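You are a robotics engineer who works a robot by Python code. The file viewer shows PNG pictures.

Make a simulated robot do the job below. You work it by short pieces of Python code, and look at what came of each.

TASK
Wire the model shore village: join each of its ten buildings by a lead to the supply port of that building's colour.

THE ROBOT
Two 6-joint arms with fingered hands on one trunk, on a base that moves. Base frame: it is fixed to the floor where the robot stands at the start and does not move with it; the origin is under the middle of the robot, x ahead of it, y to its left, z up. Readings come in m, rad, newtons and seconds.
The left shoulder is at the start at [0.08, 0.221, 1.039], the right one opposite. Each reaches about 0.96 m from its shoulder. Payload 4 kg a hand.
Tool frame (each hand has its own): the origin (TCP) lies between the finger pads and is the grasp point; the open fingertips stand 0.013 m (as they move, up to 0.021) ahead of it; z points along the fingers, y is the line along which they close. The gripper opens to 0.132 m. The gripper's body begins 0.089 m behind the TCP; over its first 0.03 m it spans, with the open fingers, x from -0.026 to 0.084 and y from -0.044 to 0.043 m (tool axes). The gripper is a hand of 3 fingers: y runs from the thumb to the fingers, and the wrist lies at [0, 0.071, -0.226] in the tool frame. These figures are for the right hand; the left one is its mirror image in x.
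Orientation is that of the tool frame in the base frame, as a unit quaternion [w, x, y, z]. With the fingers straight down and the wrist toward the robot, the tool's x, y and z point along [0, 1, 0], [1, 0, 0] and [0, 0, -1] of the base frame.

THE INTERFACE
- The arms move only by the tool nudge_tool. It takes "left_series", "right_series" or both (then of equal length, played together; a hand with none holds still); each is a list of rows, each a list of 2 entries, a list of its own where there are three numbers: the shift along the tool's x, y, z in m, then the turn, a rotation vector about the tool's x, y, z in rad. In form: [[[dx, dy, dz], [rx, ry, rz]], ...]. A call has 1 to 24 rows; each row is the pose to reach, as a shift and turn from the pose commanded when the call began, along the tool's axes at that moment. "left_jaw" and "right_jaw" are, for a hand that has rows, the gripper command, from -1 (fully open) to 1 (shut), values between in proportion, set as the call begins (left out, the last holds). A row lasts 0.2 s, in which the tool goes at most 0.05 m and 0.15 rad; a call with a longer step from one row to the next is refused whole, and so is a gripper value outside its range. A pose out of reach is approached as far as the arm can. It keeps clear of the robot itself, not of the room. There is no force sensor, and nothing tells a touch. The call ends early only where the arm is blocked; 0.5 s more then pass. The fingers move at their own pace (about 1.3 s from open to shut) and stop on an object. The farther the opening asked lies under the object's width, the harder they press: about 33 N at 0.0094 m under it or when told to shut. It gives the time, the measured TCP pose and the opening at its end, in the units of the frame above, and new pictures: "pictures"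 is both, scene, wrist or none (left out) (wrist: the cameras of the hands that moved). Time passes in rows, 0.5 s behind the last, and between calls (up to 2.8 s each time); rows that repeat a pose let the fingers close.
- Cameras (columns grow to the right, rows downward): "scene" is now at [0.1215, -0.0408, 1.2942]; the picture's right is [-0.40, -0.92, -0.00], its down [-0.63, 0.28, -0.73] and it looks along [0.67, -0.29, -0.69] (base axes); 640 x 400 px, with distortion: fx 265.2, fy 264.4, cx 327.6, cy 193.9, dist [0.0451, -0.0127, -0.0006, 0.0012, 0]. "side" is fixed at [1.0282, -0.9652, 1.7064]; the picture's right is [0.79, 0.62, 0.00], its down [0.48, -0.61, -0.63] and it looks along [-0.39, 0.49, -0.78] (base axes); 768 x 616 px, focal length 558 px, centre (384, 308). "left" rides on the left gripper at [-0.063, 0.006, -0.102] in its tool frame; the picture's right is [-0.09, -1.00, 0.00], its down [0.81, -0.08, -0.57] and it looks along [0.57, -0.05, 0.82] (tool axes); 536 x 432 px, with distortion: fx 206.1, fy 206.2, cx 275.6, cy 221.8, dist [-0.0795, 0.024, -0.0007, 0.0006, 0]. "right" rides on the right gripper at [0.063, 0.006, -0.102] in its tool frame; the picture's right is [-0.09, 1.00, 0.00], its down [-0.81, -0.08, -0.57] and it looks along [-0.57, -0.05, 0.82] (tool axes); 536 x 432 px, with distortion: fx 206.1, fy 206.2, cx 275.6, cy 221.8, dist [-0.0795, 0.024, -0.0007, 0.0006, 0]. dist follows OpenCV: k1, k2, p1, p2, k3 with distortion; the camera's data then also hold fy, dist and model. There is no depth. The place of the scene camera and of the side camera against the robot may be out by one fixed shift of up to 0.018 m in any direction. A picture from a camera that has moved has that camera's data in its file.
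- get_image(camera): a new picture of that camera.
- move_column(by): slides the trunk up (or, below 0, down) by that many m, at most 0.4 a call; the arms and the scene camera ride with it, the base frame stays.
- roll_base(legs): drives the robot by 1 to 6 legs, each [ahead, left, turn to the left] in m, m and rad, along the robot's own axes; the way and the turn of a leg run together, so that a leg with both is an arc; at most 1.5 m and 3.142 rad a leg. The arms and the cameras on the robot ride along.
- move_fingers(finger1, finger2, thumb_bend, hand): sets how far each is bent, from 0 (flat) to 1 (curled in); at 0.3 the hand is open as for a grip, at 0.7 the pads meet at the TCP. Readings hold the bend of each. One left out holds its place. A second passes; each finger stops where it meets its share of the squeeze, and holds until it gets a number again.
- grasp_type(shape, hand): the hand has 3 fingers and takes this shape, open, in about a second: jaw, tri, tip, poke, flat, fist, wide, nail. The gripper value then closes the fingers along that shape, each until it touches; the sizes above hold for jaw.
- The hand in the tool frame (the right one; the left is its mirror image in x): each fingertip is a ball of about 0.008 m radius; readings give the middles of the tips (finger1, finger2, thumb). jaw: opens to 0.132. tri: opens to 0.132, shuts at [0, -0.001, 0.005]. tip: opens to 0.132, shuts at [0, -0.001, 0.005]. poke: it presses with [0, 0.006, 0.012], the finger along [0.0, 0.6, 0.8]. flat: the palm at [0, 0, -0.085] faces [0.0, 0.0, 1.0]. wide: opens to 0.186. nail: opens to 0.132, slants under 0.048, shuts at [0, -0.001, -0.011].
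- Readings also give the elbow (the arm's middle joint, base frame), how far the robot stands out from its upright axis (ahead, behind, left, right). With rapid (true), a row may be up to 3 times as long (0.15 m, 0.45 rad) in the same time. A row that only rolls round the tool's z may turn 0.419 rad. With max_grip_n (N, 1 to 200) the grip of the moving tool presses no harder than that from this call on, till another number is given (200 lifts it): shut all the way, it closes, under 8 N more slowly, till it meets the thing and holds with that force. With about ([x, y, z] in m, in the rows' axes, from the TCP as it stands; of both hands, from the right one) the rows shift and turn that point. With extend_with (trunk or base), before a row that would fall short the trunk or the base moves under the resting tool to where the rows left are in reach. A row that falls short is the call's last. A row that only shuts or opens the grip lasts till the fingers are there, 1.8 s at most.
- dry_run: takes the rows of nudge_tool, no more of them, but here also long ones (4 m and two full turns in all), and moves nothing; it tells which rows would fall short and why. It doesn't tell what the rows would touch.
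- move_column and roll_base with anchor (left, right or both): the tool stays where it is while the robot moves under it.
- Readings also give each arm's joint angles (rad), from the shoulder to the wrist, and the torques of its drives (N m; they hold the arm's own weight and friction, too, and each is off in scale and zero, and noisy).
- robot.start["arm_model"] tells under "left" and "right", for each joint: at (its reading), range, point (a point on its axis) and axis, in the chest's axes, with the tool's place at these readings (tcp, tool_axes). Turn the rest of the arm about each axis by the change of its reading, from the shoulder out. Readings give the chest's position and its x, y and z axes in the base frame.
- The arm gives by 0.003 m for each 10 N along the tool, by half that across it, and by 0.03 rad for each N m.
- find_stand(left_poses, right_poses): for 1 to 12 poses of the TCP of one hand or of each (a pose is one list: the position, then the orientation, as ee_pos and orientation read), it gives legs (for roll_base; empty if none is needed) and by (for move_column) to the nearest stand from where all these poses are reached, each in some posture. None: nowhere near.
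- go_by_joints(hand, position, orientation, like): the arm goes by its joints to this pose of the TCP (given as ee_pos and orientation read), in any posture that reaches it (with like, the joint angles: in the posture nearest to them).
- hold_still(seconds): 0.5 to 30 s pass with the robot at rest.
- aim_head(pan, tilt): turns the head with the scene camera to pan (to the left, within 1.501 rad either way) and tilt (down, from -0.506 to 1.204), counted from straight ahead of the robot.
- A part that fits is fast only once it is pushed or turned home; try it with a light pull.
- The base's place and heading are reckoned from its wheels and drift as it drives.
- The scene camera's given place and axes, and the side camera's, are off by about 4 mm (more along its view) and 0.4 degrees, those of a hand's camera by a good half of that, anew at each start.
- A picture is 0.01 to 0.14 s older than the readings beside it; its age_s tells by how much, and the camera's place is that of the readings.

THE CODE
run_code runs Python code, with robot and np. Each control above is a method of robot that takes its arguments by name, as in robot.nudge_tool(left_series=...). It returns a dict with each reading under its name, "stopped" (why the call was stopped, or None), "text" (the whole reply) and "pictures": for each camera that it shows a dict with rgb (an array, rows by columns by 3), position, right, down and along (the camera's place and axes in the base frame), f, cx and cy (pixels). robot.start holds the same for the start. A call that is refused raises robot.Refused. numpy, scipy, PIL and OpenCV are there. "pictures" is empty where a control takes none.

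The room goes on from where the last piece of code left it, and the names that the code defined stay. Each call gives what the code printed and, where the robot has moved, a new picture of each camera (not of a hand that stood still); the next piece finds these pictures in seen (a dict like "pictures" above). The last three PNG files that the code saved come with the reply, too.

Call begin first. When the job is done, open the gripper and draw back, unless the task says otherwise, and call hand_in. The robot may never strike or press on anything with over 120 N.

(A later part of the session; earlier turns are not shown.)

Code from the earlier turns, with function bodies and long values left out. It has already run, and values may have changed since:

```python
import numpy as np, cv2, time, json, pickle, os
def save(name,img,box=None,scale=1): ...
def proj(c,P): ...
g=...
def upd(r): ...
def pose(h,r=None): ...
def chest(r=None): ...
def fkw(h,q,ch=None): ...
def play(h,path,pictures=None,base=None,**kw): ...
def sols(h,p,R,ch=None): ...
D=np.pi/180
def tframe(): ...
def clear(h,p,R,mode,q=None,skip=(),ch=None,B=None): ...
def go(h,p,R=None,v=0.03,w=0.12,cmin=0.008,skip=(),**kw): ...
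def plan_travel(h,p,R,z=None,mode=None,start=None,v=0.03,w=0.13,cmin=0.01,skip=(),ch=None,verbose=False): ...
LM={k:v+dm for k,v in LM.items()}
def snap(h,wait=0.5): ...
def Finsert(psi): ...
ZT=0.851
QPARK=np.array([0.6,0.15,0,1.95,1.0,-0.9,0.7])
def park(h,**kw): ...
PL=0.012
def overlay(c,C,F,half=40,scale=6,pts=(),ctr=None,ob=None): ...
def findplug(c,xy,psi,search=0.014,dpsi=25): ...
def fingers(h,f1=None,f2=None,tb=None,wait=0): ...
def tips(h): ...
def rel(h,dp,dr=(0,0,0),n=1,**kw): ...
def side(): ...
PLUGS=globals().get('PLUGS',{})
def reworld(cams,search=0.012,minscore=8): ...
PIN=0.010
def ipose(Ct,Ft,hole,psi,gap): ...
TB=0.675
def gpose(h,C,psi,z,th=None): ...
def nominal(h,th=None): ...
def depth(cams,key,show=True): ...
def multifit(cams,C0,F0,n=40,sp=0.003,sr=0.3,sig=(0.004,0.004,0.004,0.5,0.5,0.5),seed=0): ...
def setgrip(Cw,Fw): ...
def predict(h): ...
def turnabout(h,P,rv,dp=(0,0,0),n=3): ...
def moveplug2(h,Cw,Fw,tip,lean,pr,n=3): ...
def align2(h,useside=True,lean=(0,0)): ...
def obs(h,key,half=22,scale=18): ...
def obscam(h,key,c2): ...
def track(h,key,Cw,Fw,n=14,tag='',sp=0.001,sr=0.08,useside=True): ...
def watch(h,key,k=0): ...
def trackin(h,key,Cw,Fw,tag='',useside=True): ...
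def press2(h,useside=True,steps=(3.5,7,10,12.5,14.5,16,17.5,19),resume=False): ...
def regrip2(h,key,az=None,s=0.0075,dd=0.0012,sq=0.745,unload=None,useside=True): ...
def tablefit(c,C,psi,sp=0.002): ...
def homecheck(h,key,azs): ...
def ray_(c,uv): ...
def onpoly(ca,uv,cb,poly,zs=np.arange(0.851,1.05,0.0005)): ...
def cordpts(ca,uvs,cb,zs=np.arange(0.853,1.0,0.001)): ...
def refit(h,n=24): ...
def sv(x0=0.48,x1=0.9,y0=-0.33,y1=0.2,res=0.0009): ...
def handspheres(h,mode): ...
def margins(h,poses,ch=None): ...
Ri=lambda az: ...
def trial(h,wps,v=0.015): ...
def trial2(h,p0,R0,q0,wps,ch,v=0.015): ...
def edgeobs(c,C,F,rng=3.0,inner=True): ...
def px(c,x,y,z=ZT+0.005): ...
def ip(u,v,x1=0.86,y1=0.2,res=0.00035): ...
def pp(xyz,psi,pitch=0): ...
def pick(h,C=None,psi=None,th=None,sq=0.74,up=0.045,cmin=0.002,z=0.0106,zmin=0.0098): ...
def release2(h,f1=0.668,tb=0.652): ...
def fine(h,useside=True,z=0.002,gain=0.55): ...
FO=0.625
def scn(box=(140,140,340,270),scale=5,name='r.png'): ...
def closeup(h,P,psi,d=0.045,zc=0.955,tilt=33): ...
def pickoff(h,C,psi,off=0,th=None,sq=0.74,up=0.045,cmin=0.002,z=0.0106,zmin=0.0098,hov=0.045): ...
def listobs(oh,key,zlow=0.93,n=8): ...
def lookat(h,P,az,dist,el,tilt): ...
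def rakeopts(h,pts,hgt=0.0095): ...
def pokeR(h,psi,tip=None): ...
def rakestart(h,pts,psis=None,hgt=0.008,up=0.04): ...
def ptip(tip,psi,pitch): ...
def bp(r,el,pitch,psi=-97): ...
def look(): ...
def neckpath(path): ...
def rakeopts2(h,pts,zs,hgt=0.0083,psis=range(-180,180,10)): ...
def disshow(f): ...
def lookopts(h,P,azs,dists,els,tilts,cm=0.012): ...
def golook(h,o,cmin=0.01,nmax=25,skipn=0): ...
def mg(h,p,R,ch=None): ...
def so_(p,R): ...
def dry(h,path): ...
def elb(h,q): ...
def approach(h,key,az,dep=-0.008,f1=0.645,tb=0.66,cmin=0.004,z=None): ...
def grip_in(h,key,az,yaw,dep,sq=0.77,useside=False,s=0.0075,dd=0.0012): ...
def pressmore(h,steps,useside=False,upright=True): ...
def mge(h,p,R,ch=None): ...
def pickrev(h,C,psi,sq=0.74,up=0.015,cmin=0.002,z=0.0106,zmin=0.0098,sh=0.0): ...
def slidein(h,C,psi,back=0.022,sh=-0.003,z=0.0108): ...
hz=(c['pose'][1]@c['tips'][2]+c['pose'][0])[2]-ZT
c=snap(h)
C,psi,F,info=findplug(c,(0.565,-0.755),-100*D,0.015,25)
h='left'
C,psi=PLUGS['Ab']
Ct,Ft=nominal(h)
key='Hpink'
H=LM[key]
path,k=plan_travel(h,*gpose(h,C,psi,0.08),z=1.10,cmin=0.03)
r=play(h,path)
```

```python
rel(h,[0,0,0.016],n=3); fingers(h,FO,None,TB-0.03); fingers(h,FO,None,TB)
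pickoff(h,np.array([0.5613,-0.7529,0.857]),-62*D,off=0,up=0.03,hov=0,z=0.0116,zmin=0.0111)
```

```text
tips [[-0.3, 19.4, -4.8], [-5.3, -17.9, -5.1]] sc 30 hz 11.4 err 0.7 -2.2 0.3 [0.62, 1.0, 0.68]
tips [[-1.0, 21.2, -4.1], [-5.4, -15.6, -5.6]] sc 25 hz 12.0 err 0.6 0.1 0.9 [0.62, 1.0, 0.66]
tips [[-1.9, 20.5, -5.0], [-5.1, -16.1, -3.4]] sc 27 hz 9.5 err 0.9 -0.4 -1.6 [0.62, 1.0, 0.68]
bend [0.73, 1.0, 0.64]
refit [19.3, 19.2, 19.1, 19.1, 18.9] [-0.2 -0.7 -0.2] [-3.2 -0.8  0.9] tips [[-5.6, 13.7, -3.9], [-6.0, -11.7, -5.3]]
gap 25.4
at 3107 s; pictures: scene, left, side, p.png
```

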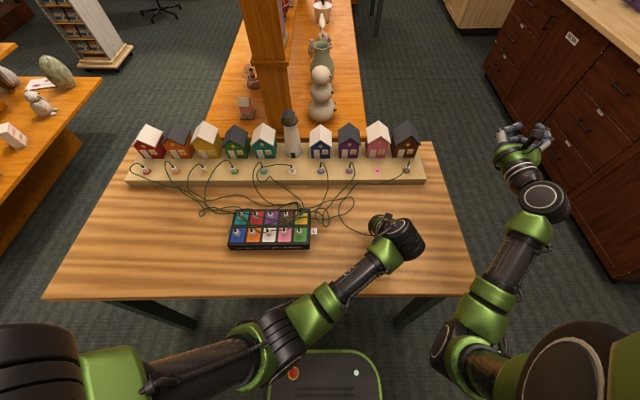

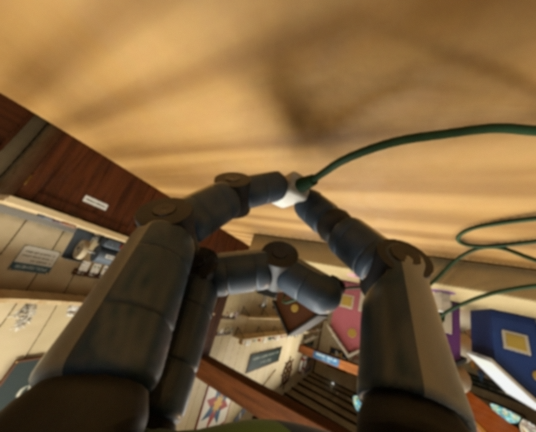

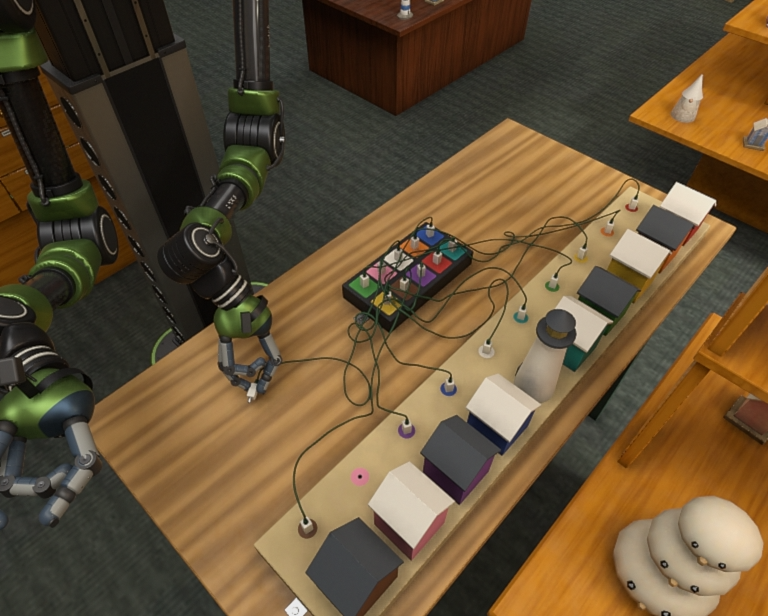

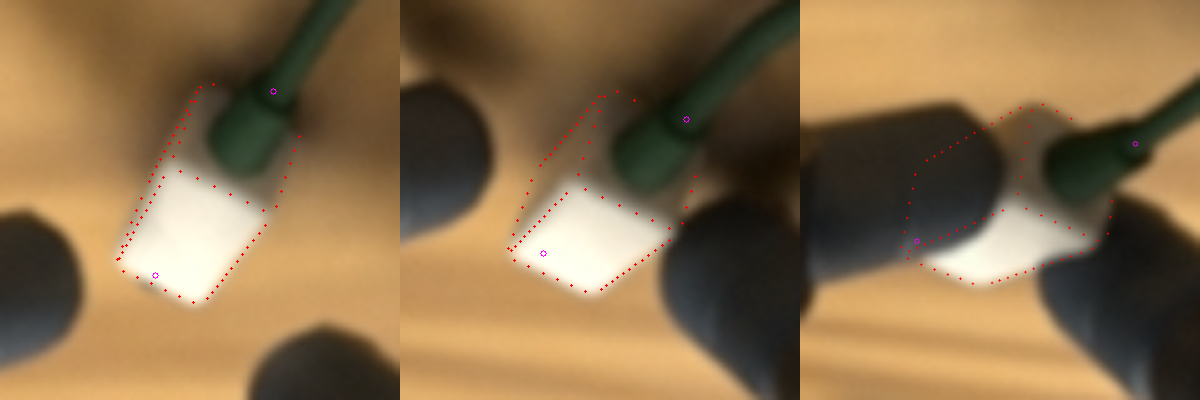

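```python
fingers(h,0.775,None,0.67,wait=0.6); im=refit(h); save('p.png',im); tp=tips(h); print('gap',1000*np.linalg.norm(tp[0]-tp[2]),g.r[h+'_bend'])
g.key=key; g.az=-8*D
path,k=trial(h,[pp((0.59,-0.745,0.98),-70,0)],v=0.02); print(k)
st_=(path[-1][0],path[-1][1],k['q'])
p2,R2=ipose(g.Ct,g.Ft,np.array([0.71,-0.72,1.02]),-12*D,0)
path2,k2=plan_travel(h,p2,R2,z=0,start=st_,cmin=0.04); print(k2 if path2 else k2[:4]); 
if path2:
    for p_,R_ in path2[::3]:
        Cw=p_+R_@g.Ct; Fw=R_@g.Ft; print(Cw.round(3),'a',Fw[:,0].round(2),'d',Fw[:,2].round(2))
```

```text
refit [26.2, 25.6, 25.6, 25.6, 25.5] [ 1.2 -0.  -1.1] [ 8.3  3.6 -5.1] tips [[-7.9, 10.6, -6.0], [-5.9, -13.0, -2.5]]
gap 23.87655754081815 [0.66, 1.0, 0.77]
{'m': 0.387, 'c': (0.0495, 'table', 0), 'a': 0.11, 'q': array([-0.6649,  0.4994,  0.    ,  1.5028, -0.1885, -1.6199, -1.5043])}
{'m': 0.234, 'c': (0.1102, 'table', 18), 'a': 0.084, 'q': array([-0.8243,  0.4338,  0.    ,  1.4607, -0.6119, -0.6856,  2.768 ])}
[ 0.594 -0.746  0.982] a [ 0.43 -0.9   0.05] d [ 0.02 -0.05 -1.  ]
[ 0.605 -0.747  0.988] a [ 0.67 -0.71  0.21] d [ 0.08 -0.21 -0.97]
[ 0.616 -0.747  0.995] a [ 0.83 -0.45  0.33] d [ 0.17 -0.36 -0.92]
[ 0.627 -0.746  1.002] a [ 0.9  -0.15  0.4 ] d [ 0.29 -0.49 -0.83]
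[ 0.638 -0.744  1.009] a [0.9  0.16 0.4 ] d [ 0.41 -0.58 -0.7 ]
[ 0.649 -0.741  1.016] a [0.84 0.44 0.31] d [ 0.54 -0.63 -0.56]
[ 0.659 -0.737  1.022] a [0.74 0.66 0.15] d [ 0.65 -0.64 -0.41]
[ 0.668 -0.733  1.027] a [ 0.61  0.79 -0.07] d [ 0.75 -0.6  -0.26]
[ 0.677 -0.729  1.032] a [ 0.47  0.82 -0.33] d [ 0.83 -0.54 -0.13]
[ 0.685 -0.725  1.035] a [ 0.35  0.74 -0.58] d [ 0.89 -0.45 -0.04]
[ 0.693 -0.723  1.038] a [ 0.23  0.56 -0.8 ] d [ 0.93 -0.36  0.01]
[ 0.701 -0.721  1.04 ] a [ 0.12  0.31 -0.94] d [ 0.96 -0.27  0.03]
[ 0.709 -0.72   1.042] a [ 0.01  0.02 -1.  ] d [ 0.98 -0.21  0.01]
at 3109 s; pictures: scene, side, p.png
```

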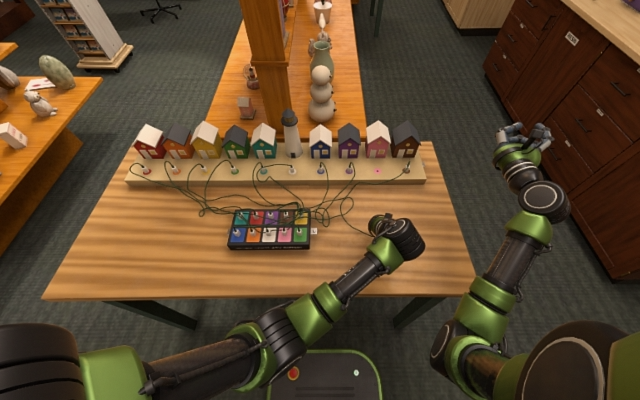

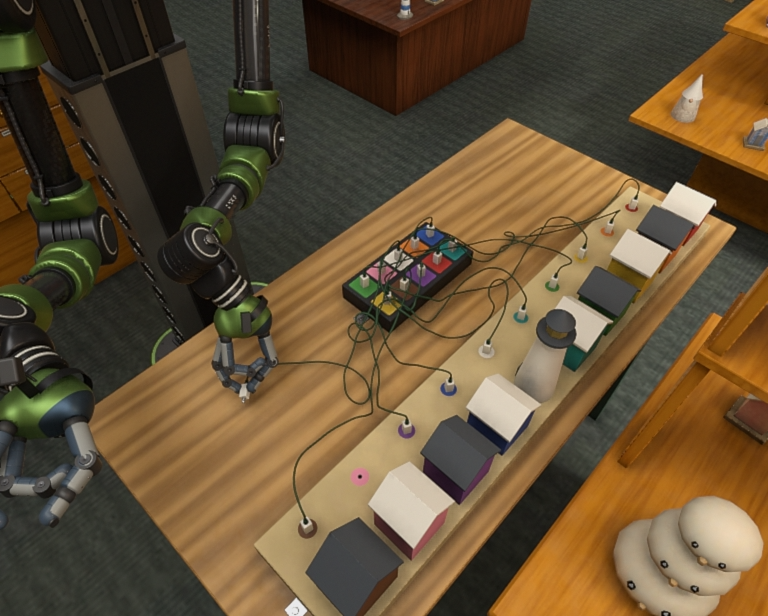

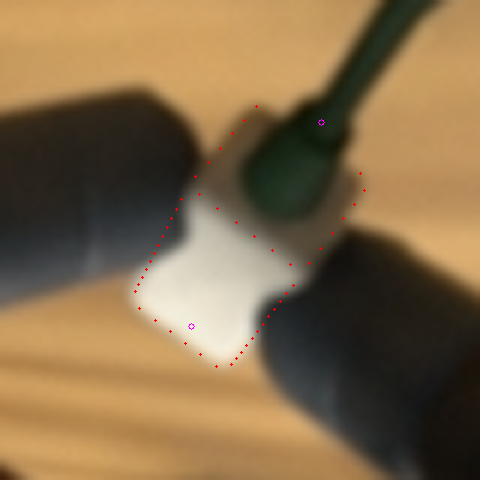

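```python
upd(robot.hold_still(seconds=1.0)); tp=tips(h); print('gap',1000*np.linalg.norm(tp[0]-tp[2]),g.r[h+'_bend'],(tp*1000).round(1))
im=refit(h); g.tight=True
homecheck(h,key,(-30,-20,-10,0))
for a in (-30,-20,-10,0):
    print(a,[[ (round(m,2),q[4:].round(2).tolist()) for m,q in sols(h,*ipose(g.Ct,g.Ft,H,a*D,z)) if q[5]<0] for z in (-0.01,0.1)])
```

```text
gap 23.87655754081815 [0.66, 1.0, 0.77] [[-11.9  14.3   3.5]
 [ 11.7 -22.4 -44.6]
 [ -0.7  -6.6   0.7]]
refit [26.4, 26.4, 26.3, 26.3, 26.1] [ 1.2  0.2 -1.1] [ 4.7  3.3 -4.1] tips [[-7.8, 10.9, -5.2], [-6.1, -12.9, -3.2]]
-30 [0.7] (0.00925559745892143, 'base', 11) (0.027455654593471386, 'houses', 0)
-20 [0.59] (0.009844996979410787, 'base', 11) (0.029539406630229213, 'houses', 0)
-10 [] (0.010144044642790069, 'base', 11) (0.03102222403519978, 'houses', 14)
0 [] (0.009965552387136756, 'base', 11) (0.028763404850594546, 'houses', 14)
-30 [[(0.7, [1.4, -0.2, 0.74])], [(1.13, [0.48, -0.45, 1.7])]]
-20 [[(0.58, [-2.22, -0.04, -1.87])], [(0.73, [-0.08, -0.37, 2.27])]]
-10 [[], [(0.12, [-0.67, -0.41, 2.88])]]
0 [[], [(0.07, [-1.09, -0.52, -2.93])]]
at 3111 s; pictures: scene, side
```

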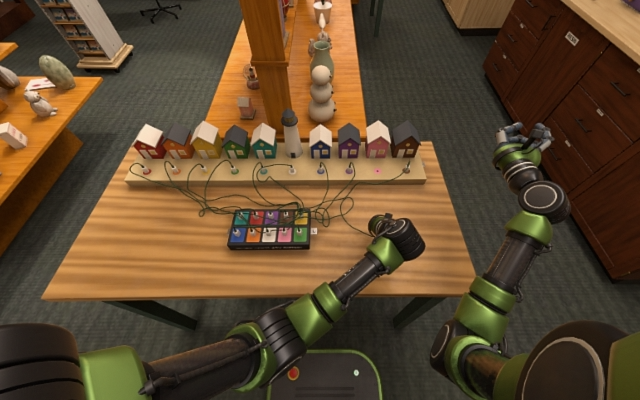

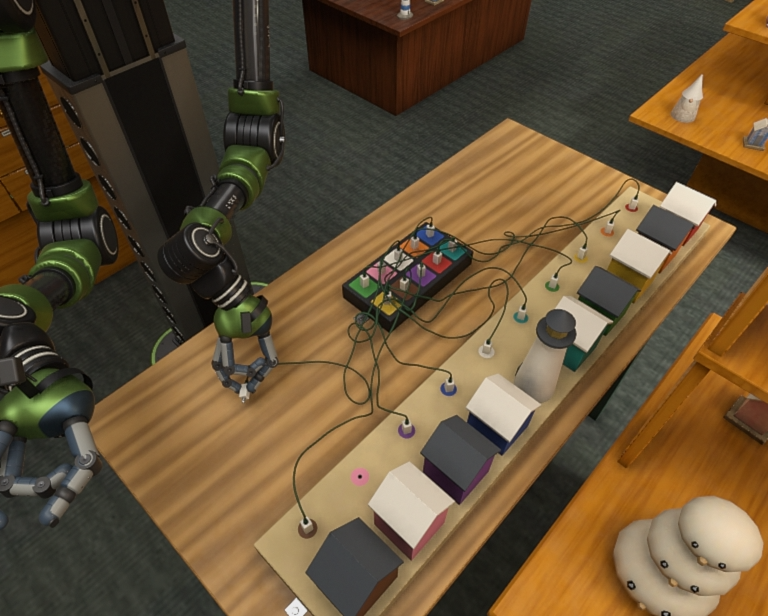

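```python
c0,Rc=chest()
def sq_(h,p,R,ch): return [(round(m,2),q[3:].round(2).tolist(),elb(h,q)[:2].round(2).tolist()) for m,q in sols(h,p,R,ch) if q[5]<0]
for d in ([0,0,0],[0,-0.1,0],[0,-0.2,0],[0,-0.2,0.05],[-0.04,-0.2,0],[0,-0.3,0.05]):
    ch=(c0+Rc@np.array(d),Rc); print(d,'now',sq_(h,*pose(h),ch))
    for a in (-35,-20): print('    ',a,sq_(h,*ipose(g.Ct,g.Ft,H,a*D,-0.01),ch))
```

```text
[0, 0, 0] now [(0.5, [1.43, -0.7, -1.5, -0.89], [0.17, 0.09])]
     -35 [(0.72, [0.75, 1.41, -0.32, 0.7], [0.28, 0.09])]
     -20 [(0.58, [0.62, -2.22, -0.04, -1.87], [0.29, 0.06])]
[0, -0.1, 0] now [(0.53, [1.71, -0.66, -1.48, -1.05], [0.14, 0.16])]
     -35 [(1.04, [1.07, 1.21, -0.51, 0.9], [0.25, 0.15])]
     -20 [(1.01, [1.04, 0.64, -0.19, 1.53], [0.24, 0.12])]
[0, -0.2, 0] now [(0.62, [1.91, -0.58, -1.39, -1.22], [0.1, 0.21])]
     -35 [(1.19, [1.23, 1.22, -0.7, 0.87], [0.22, 0.19])]
     -20 [(1.21, [1.25, 0.91, -0.37, 1.24], [0.22, 0.17])]
[0, -0.2, 0.05] now [(0.74, [1.78, -0.6, -1.27, -1.13], [0.09, 0.21])]
     -35 [(0.99, [1.02, 1.42, -0.66, 0.61], [0.24, 0.18])]
     -20 [(1.01, [1.05, 1.34, -0.3, 0.78], [0.23, 0.17])]
[-0.04, -0.2, 0] now [(0.66, [1.81, -0.56, -1.35, -1.26], [0.12, 0.19])]
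     -35 [(1.0, [1.03, 1.3, -0.7, 0.77], [0.27, 0.18])]
     -20 [(1.03, [1.07, 1.07, -0.36, 1.06], [0.26, 0.16])]
[0, -0.3, 0.05] now [(0.67, [1.9, -0.48, -1.13, -1.37], [0.05, 0.23])]
     -35 [(1.05, [1.09, 1.39, -0.86, 0.6], [0.23, 0.22])]
     -20 [(1.13, [1.17, 1.34, -0.5, 0.75], [0.21, 0.2])]
at 3111 s; pictures: none, as the robot has not moved
```

```python
path,k=trial(h,[pp((0.58,-0.745,0.95),-70,0)],v=0.015); print(k); play(h,path)
r=upd(robot.roll_base(legs=[[-0.04,-0.2,0.0]],anchor='left')); print(r['stopped']); upd(robot.hold_still(seconds=1.0))
o_,Rt=tframe(); print('stand',Rt.T@(chest()[0]-o_)); tp=tips(h); print('gap',1000*np.linalg.norm(tp[0]-tp[2]),pose(h)[0])
```

```text
{'m': 0.465, 'c': (0.0434, 'table', 0), 'a': 0.106, 'q': array([-0.7032,  0.4358,  0.    ,  1.5128, -0.2594, -1.5425, -1.4566])}
None
stand [-0.7895 -0.3697  1.4006]
gap 24.123225323326896 [ 0.5855 -0.7428  0.9584]
at 3118 s; pictures: scene, right, left, side
```

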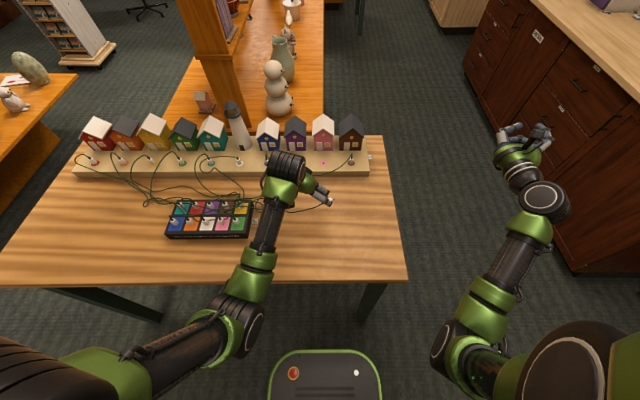

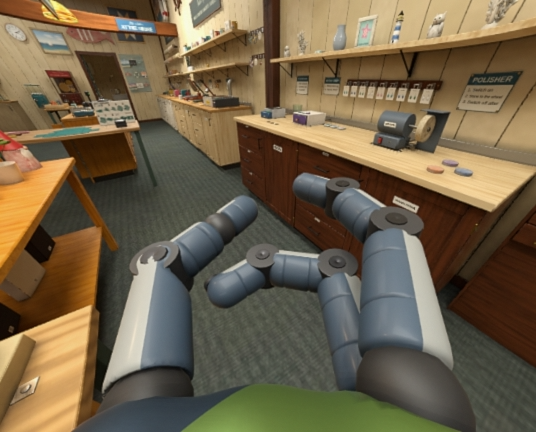

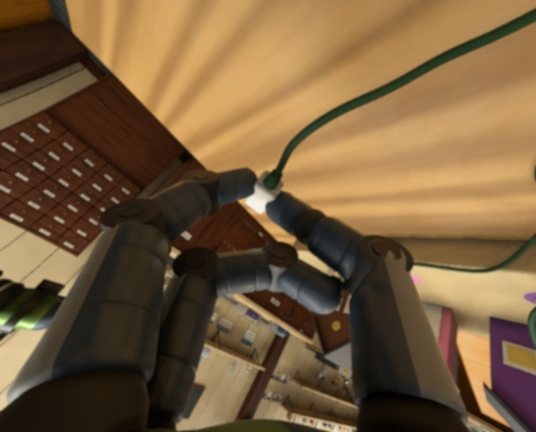

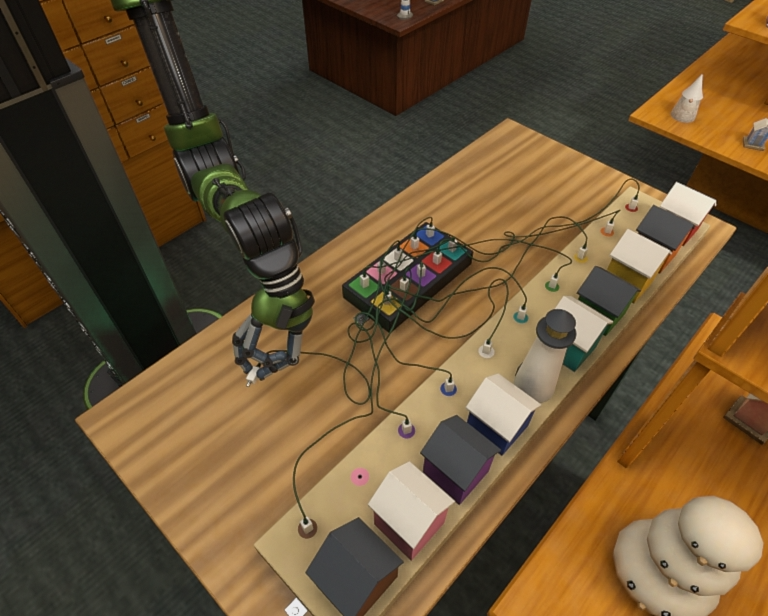

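```python
g.az=-28*D
path,k=trial(h,[pp((0.60,-0.745,0.99),-70,0)],v=0.02); print(k)
st_=(path[-1][0],path[-1][1],k['q'])
p2,R2=ipose(g.Ct,g.Ft,np.array([0.70,-0.72,1.02]),g.az,0)
path2,k2=plan_travel(h,p2,R2,z=0,start=st_,cmin=0.04); print(k2 if path2 else k2[:4]); 
if path2:
    for p_,R_ in path2[::3]:
        Cw=p_+R_@g.Ct; Fw=R_@g.Ft; print(Cw.round(3),'a',Fw[:,0].round(2),'d',Fw[:,2].round(2))
    play(h,path); r=play(h,path2); tp=tips(h); print('gap',1000*np.linalg.norm(tp[0]-tp[2]),g.r[h+'_bend'])
save('v1.png',side()['rgb'],box=(220,260,460,520),scale=4)
```

```text
{'m': 0.366, 'c': (0.109, 'table', 14), 'a': 0.315, 'q': array([-0.2839,  0.366 ,  0.    ,  1.7484, -0.0808, -1.6414, -1.8515])}
{'m': 0.397, 'c': (0.1174, 'table', 18), 'a': 0.319, 'q': array([-0.2702,  0.1658,  0.    ,  1.8549,  0.6788, -0.8584,  1.5659])}
[ 0.603 -0.746  0.992] a [ 0.42 -0.9   0.08] d [ 0.01 -0.08 -1.  ]
[ 0.614 -0.746  0.999] a [ 0.64 -0.72  0.27] d [ 0.04 -0.32 -0.95]
[ 0.625 -0.746  1.007] a [ 0.81 -0.45  0.38] d [ 0.09 -0.54 -0.84]
[ 0.636 -0.744  1.015] a [ 0.91 -0.14  0.38] d [ 0.18 -0.71 -0.68]
[ 0.648 -0.741  1.022] a [0.95 0.17 0.27] d [ 0.28 -0.82 -0.49]
[ 0.658 -0.737  1.029] a [0.91 0.41 0.04] d [ 0.4  -0.86 -0.3 ]
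[ 0.668 -0.733  1.033] a [ 0.81  0.54 -0.23] d [ 0.52 -0.84 -0.14]
[ 0.676 -0.729  1.036] a [ 0.68  0.56 -0.47] d [ 0.62 -0.78 -0.04]
[ 0.683 -0.725  1.039] a [ 0.51  0.5  -0.7 ] d [ 0.72 -0.7   0.03]
[ 0.69  -0.723  1.04 ] a [ 0.32  0.35 -0.88] d [ 0.79 -0.6   0.05]
[ 0.697 -0.721  1.041] a [ 0.12  0.14 -0.98] d [ 0.86 -0.52  0.03]
gap 24.123225323326896 [0.66, 1.0, 0.78]
at 3127 s; pictures: scene, left, side, v1.png
```

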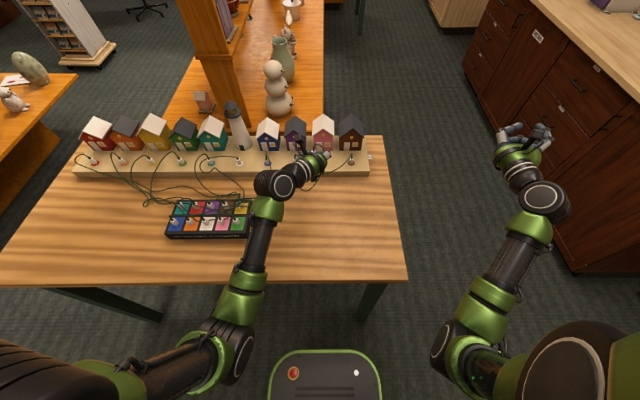

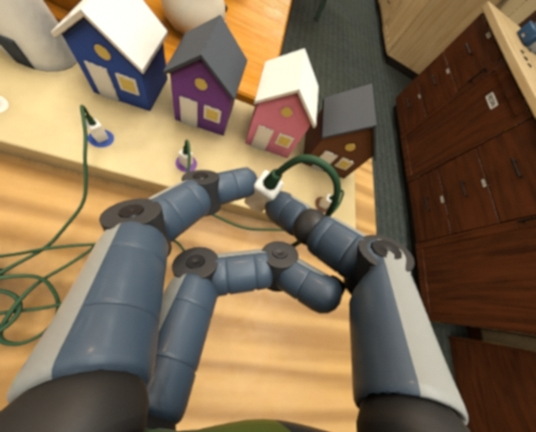

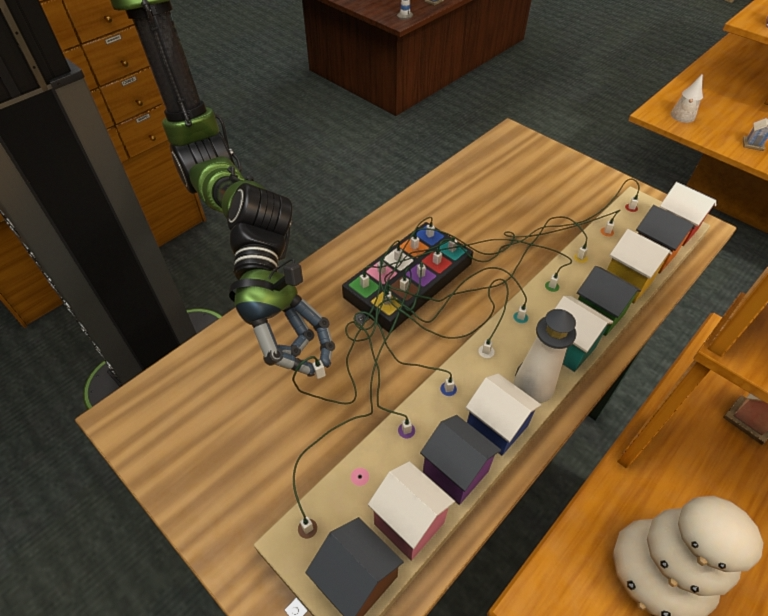

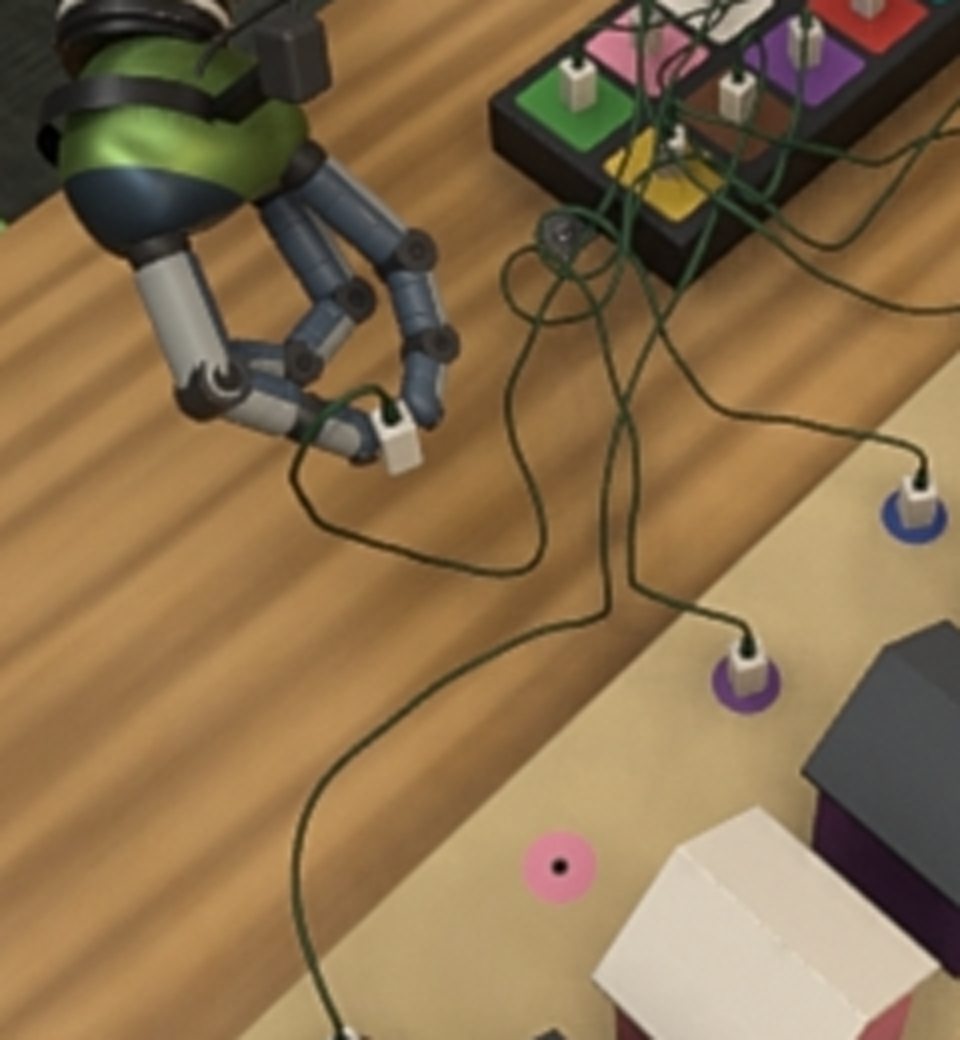

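```python
wps=[ipose(g.Ct,g.Ft,H+[-0.01,0,0],g.az,0.10),ipose(g.Ct,g.Ft,H+[-0.003,0,0],g.az,0.045)]
path,k=trial(h,wps,v=0.012); print(k)
if k['m']>0.05 and k['c'][0]>0.015: play(h,path)
fingers('right',FO,None,TB)
O=listobs('right',key,0.93,10)
save('v1.png',side()['rgb'],box=(250,340,450,560),scale=4.5)
```

```text
{'m': 0.747, 'c': (0.0308, 'houses', 0), 'a': 0.318, 'q': array([-0.2616,  0.3985,  0.    ,  1.2607,  0.9859, -0.617 ,  1.1594])}
0 5.9 {'daz': 80, 'el': 25, 'dist': 0.25, 'fam': 'd', 't': 50, 'dy': 0, 'm': 0.86, 'a': 0.039, 'cl': (0.05098521056697901, 'Hbrown', 14)} cam [ 0.646 -0.922  0.991] low [ 0.713 -0.826  0.961] 0.953
1 5.9 {'daz': 80, 'el': 25, 'dist': 0.25, 'fam': 'd', 't': 50, 'dy': -30, 'm': 1.06, 'a': 0.052, 'cl': (0.0359394860557609, 'Hbrown', 0)} cam [ 0.646 -0.922  0.991] low [ 0.752 -0.873  0.961] 0.953
2 6.3 {'daz': 80, 'el': 32, 'dist': 0.25, 'fam': 'd', 't': 50, 'dy': -30, 'm': 1.0, 'a': 0.039, 'cl': (0.030564946819695585, 'houses', 14)} cam [ 0.656 -0.911  1.018] low [ 0.762 -0.862  0.988] 0.98
3 6.3 {'daz': 65, 'el': 25, 'dist': 0.25, 'fam': 'd', 't': 50, 'dy': -30, 'm': 0.79, 'a': 0.041, 'cl': (0.05723720529354217, 'Hbrown', 0)} cam [ 0.608 -0.877  0.991] low [ 0.723 -0.857  0.961] 0.953
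4 6.4 {'daz': 110, 'el': 25, 'dist': 0.25, 'fam': 'd', 't': 50, 'dy': 30, 'm': 0.36, 'a': 0.05, 'cl': (0.03449176180160442, 'houses', 19)} cam [ 0.751 -0.975  0.991] low [ 0.701 -0.869  0.961] 0.953
5 6.7 {'daz': 110, 'el': 32, 'dist': 0.25, 'fam': 'd', 't': 30, 'dy': 30, 'm': 0.23, 'a': 0.046, 'cl': (0.03440327834419926, 'houses', 19)} cam [ 0.754 -0.961  1.018] low [ 0.71  -0.872  0.95 ] 0.942
6 6.7 {'daz': 110, 'el': 32, 'dist': 0.25, 'fam': 'd', 't': 50, 'dy': 30, 'm': 0.24, 'a': 0.037, 'cl': (0.04130394276296051, 'houses', 18)} cam [ 0.754 -0.961  1.018] low [ 0.704 -0.855  0.988] 0.98
7 6.8 {'daz': 80, 'el': 25, 'dist': 0.3, 'fam': 'd', 't': 50, 'dy': 0, 'm': 0.78, 'a': 0.074, 'cl': (0.08522788798241583, 'houses', 18)} cam [ 0.616 -0.956  1.012] low [ 0.683 -0.86   0.982] 0.974
8 6.9 {'daz': 80, 'el': 25, 'dist': 0.3, 'fam': 'd', 't': 50, 'dy': -30, 'm': 0.93, 'a': 0.092, 'cl': (0.06979458418056189, 'houses', 14)} cam [ 0.616 -0.956  1.012] low [ 0.722 -0.906  0.982] 0.974
9 6.9 {'daz': 80, 'el': 32, 'dist': 0.3, 'fam': 'i', 't': 10, 'dy': -30, 'm': 0.67, 'a': 0.094, 'cl': (0.07422280015557214, 'Hbrown', 14)} cam [ 0.628 -0.943  1.044] low [ 0.522 -1.046  1.003] 0.943
at 3132 s; pictures: scene, left, side, v1.png
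```

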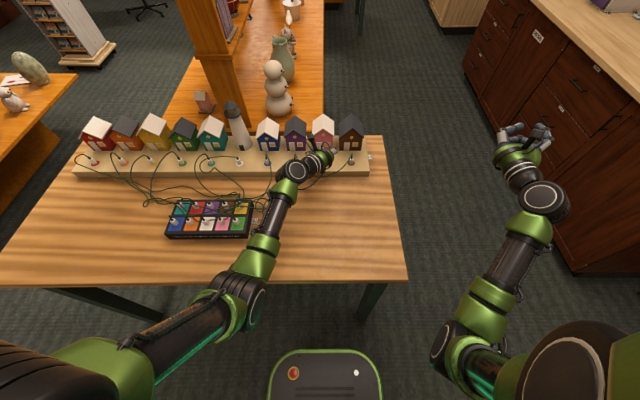

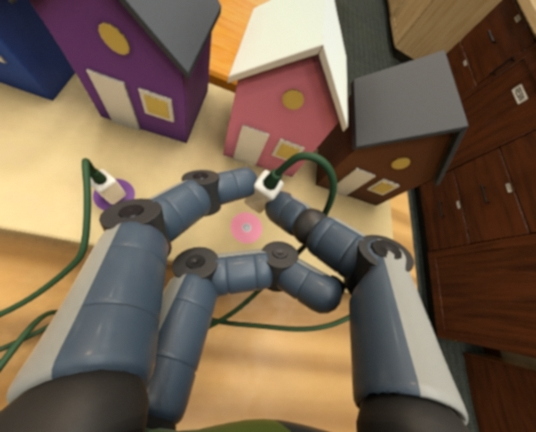

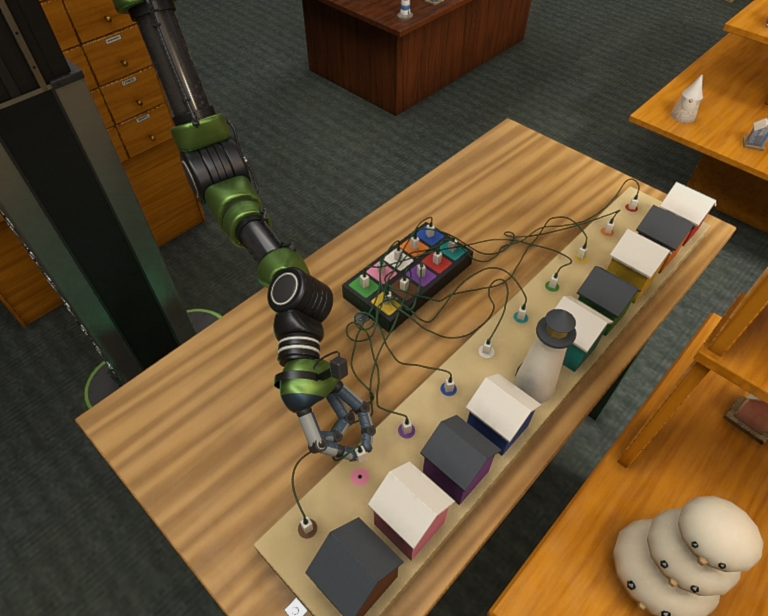

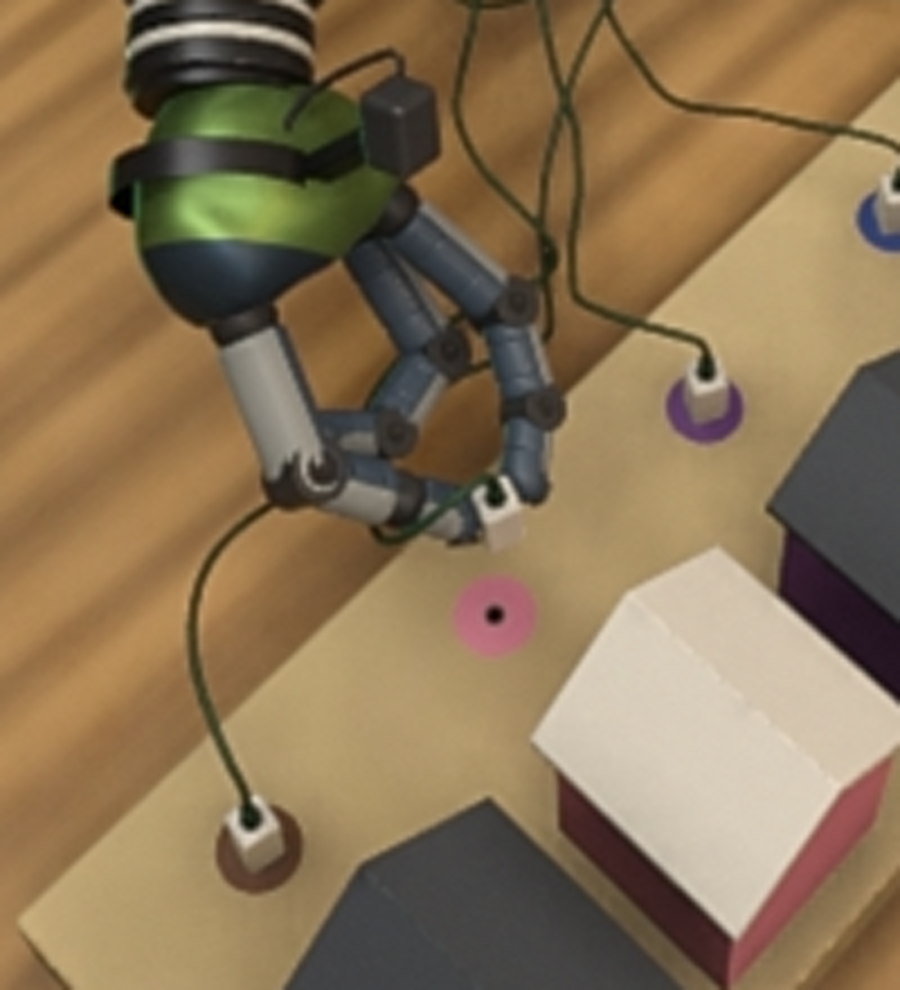

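```python
path,k=plan_travel('right',*O[0],cmin=0.02); print(k if path else k[:3]); r=play('right',path)
c=snap('right'); cl=snap('left'); reworld([c,cl],0.01); reworld([c,cl],0.004); H=LM[key]
g.useobs=True
Cw,Fw=track(h,key,*predict(h),useside=False); setgrip(Cw,Fw); save('m.png',g.im,scale=1.5)
```

```text
{'m': 0.613, 'c': (0.051, 'Hbrown', 14), 'a': 0.039, 'q': array([-0.0675,  0.3353,  0.    ,  1.5223,  0.0626, -0.8008, -2.1371])}
reworld 2 [-2.  -2.7  0. ] res mm 2.5 0.9
reworld 2 [-0. -0.  0.] res mm 2.5 0.9
 sc 36 [25, 20, 7] n1 tip [-2.4  7.1 40.6] lean [-9.4  5.2] tips [[-10.4, 10.9, -9.2], [-8.3, -13.2, -5.9]] hz 72.9 gap 24.4 tq [19.3  9.9]
at 3141 s; pictures: scene, right, side, m.png
```

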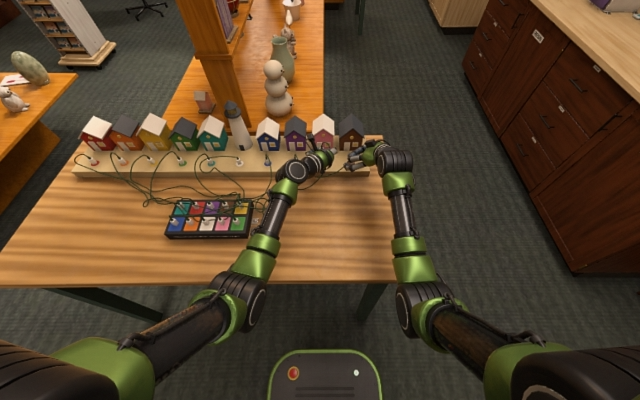

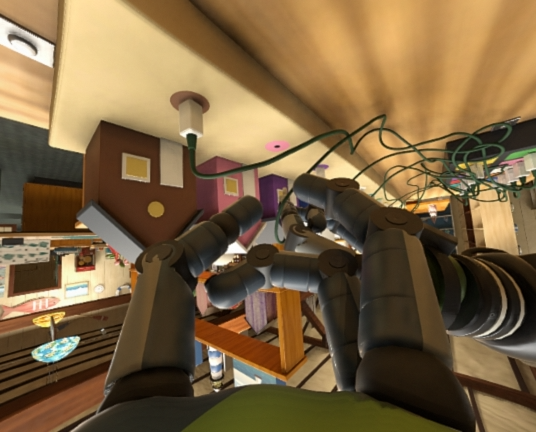

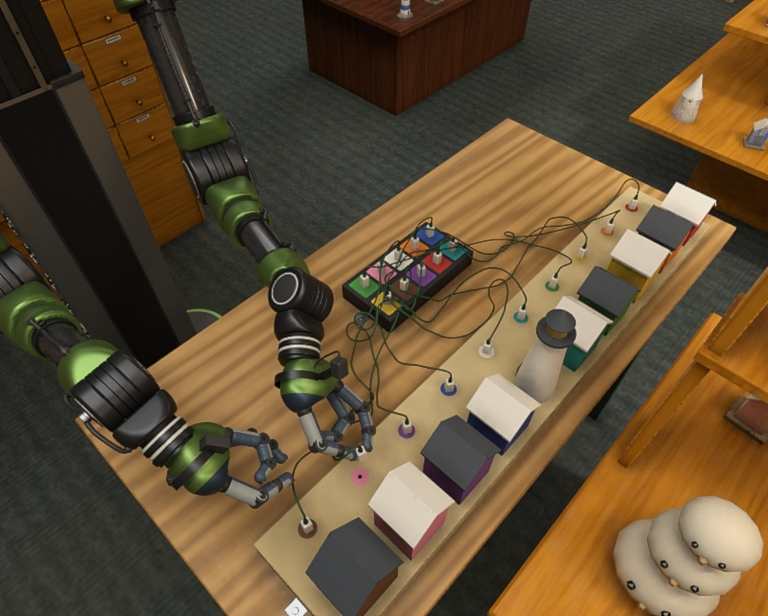

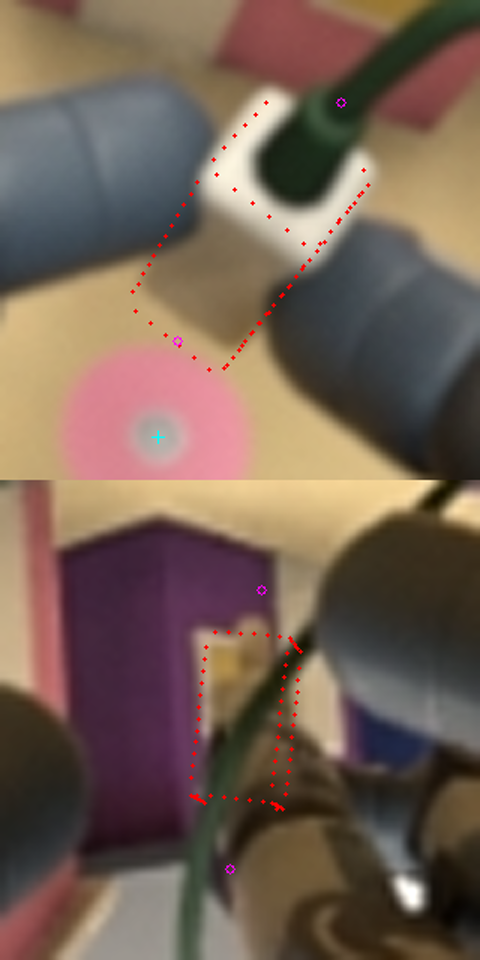

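```python
p_,R_=wps[1]; Hold=np.array([0.7979,-0.7537,0.8855]); print(H-Hold)
g.Ft=R_.T@Finsert(g.az); g.Ct=R_.T@(Hold+[-0.003,0,0]+[0,0,0.045+PL+PIN]-p_)
g.Ct=g.Ct-g.Ft[:,0]*0.002
path,k=trial(h,[ipose(g.Ct,g.Ft,H,g.az,0.014)],v=0.008); print(k); play(h,path)
Cw,Fw=track(h,key,*predict(h),useside=True); save('m.png',g.im,scale=1.5)
c=g.co; uv=proj(c,np.array([H+[0,0,0.02]]))[0]
save('v1.png',np.rot90(c['rgb'][int(uv[1]-40):int(uv[1]+45),int(uv[0]-50):int(uv[0]+50)],2).copy(),scale=9)
```

```text
[-0.002  -0.0027 -0.    ]
{'m': 1.115, 'c': (0.0278, 'houses', 0), 'a': 0.028, 'q': array([-0.2673,  0.4081,  0.    ,  1.1503,  1.1125, -0.5614,  1.0063])}
 sc 55 [23, 30, 12, 8] n14 tip [-0.4 -1.6 14.1] lean [0.7 1.3] tips [[-5.6, 11.3, -5.1], [-3.7, -13.0, -3.6]] hz 40.8 gap 24.4 tq [19.8  9.9]
at 3144 s; pictures: scene, left, side, m.png, v1.png
```

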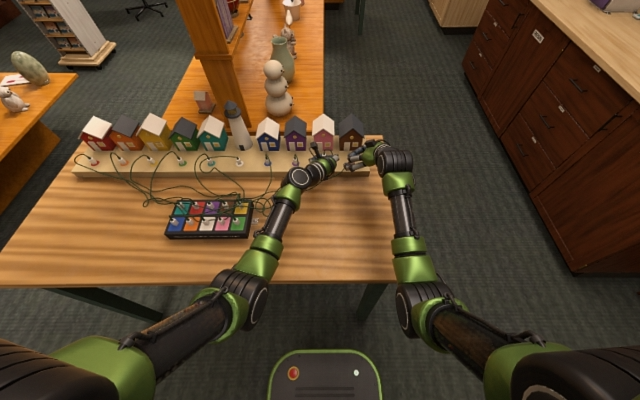

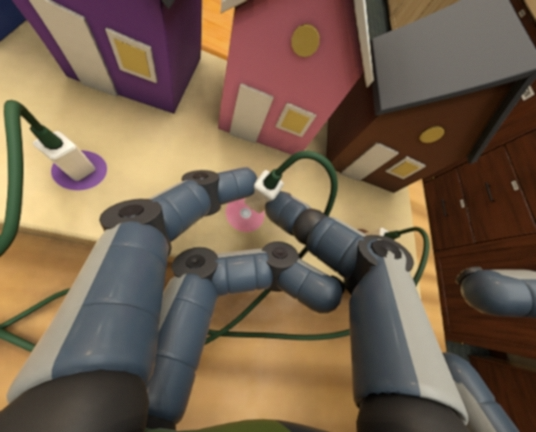

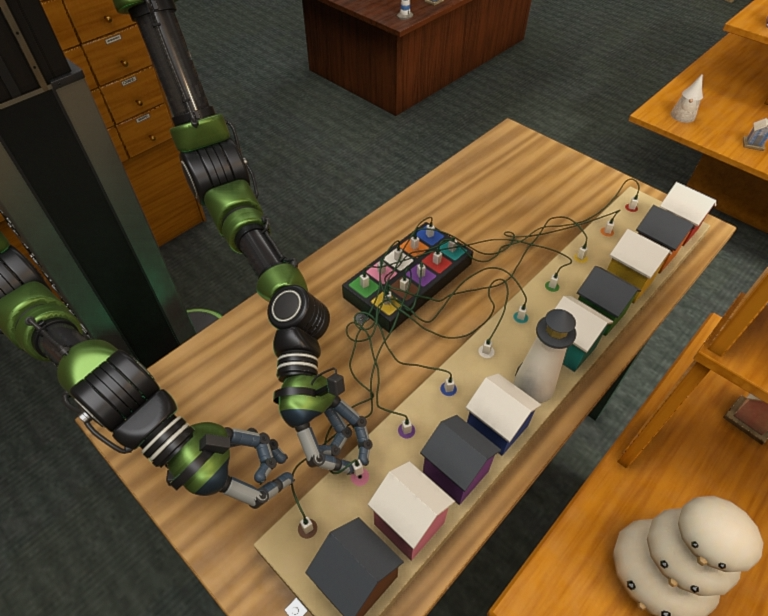

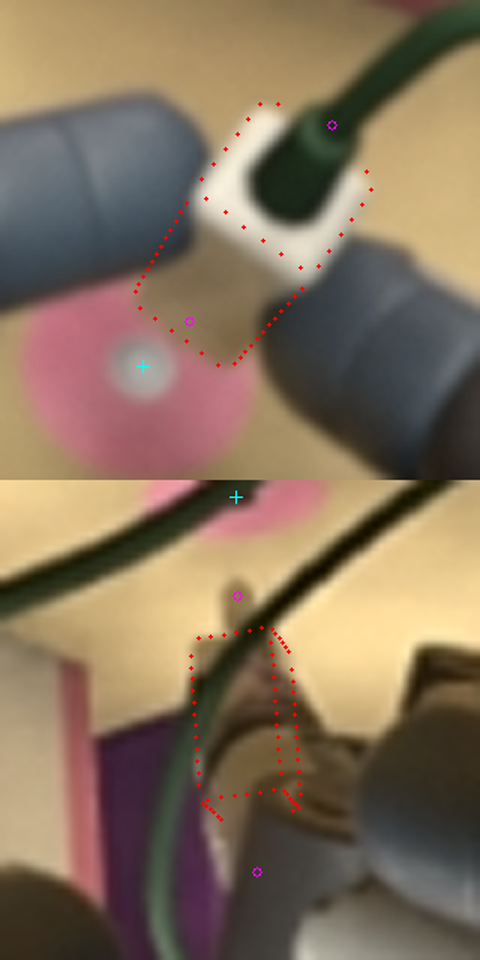

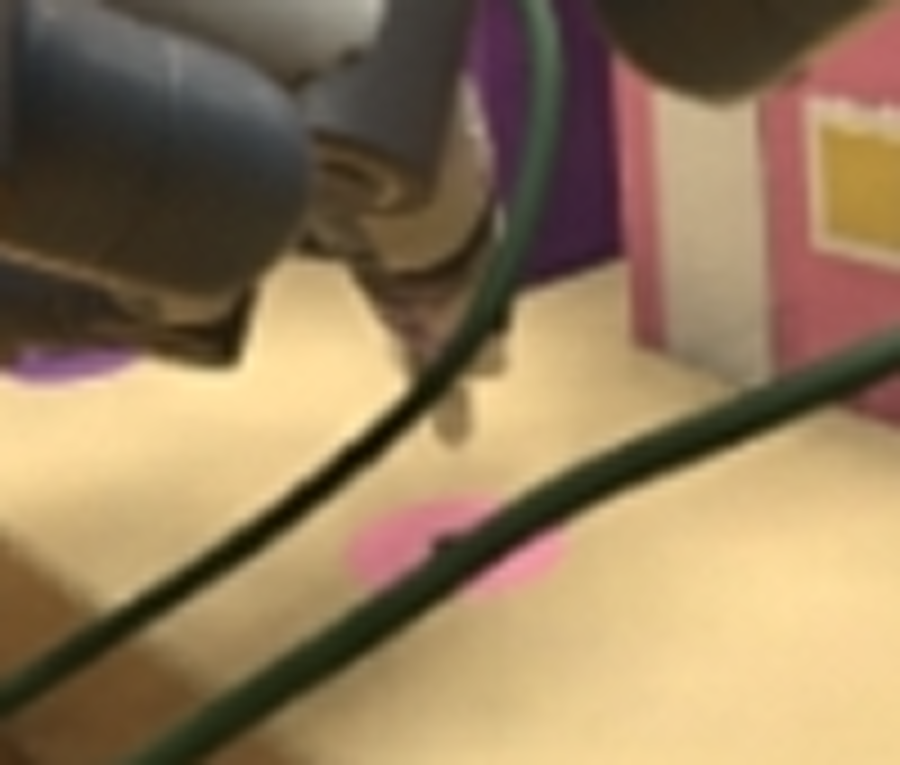

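```python
setgrip(Cw,Fw)
go('right',pose('right')[0]+[-0.005,-0.01,0.025],v=0.015)
Cw,Fw=track(h,key,*predict(h),useside=True); setgrip(Cw,Fw)
moveplug2(h,Cw,Fw,H+[0,0,0.005],(0,0),g.c2['pose'],n=3); print(fine(h,useside=True)); save('m.png',g.im,scale=1.5)
p,R=pose(h); print('clear at home',clear(h,p-[0,0,g.err[2]+0.0092],R,'pinch'))
c=g.co; uv=proj(c,np.array([H+[0,0,0.02]]))[0]
save('v1.png',np.rot90(c['rgb'][int(uv[1]-40):int(uv[1]+45),int(uv[0]-50):int(uv[0]+50)],2).copy(),scale=9)
```

```text
sc 50 [23, 30, 10, 6] n13 tip [-0.7 -1.5 14. ] lean [0.2 1.8] tips [[-5.7, 11.6, -4.6], [-4.0, -12.8, -4.3]] hz 40.9 gap 24.4 tq [19.2  9.5]
 sc 51 [23, 31, 10, 6] n1 tip [0.2 0.6 5. ] lean [ 0.2 -0.3] tips [[-5.8, 11.1, -5.4], [-4.0, -13.2, -3.2]] hz 31.9 gap 24.4 tq [19.4  9.2]
 sc 55 [27, 33, 8, 7] n12 tip [-0.2  0.4  2.1] lean [-0.7  0.5] tips [[-6.5, 11.2, -5.4], [-4.8, -13.1, -3.8]] hz 29.8 gap 24.4 tq [19.6  9.6]
True
clear at home (0.00785186129497224, 'base', 11)
at 3148 s; pictures: scene, right, left, side, m.png, v1.png
```

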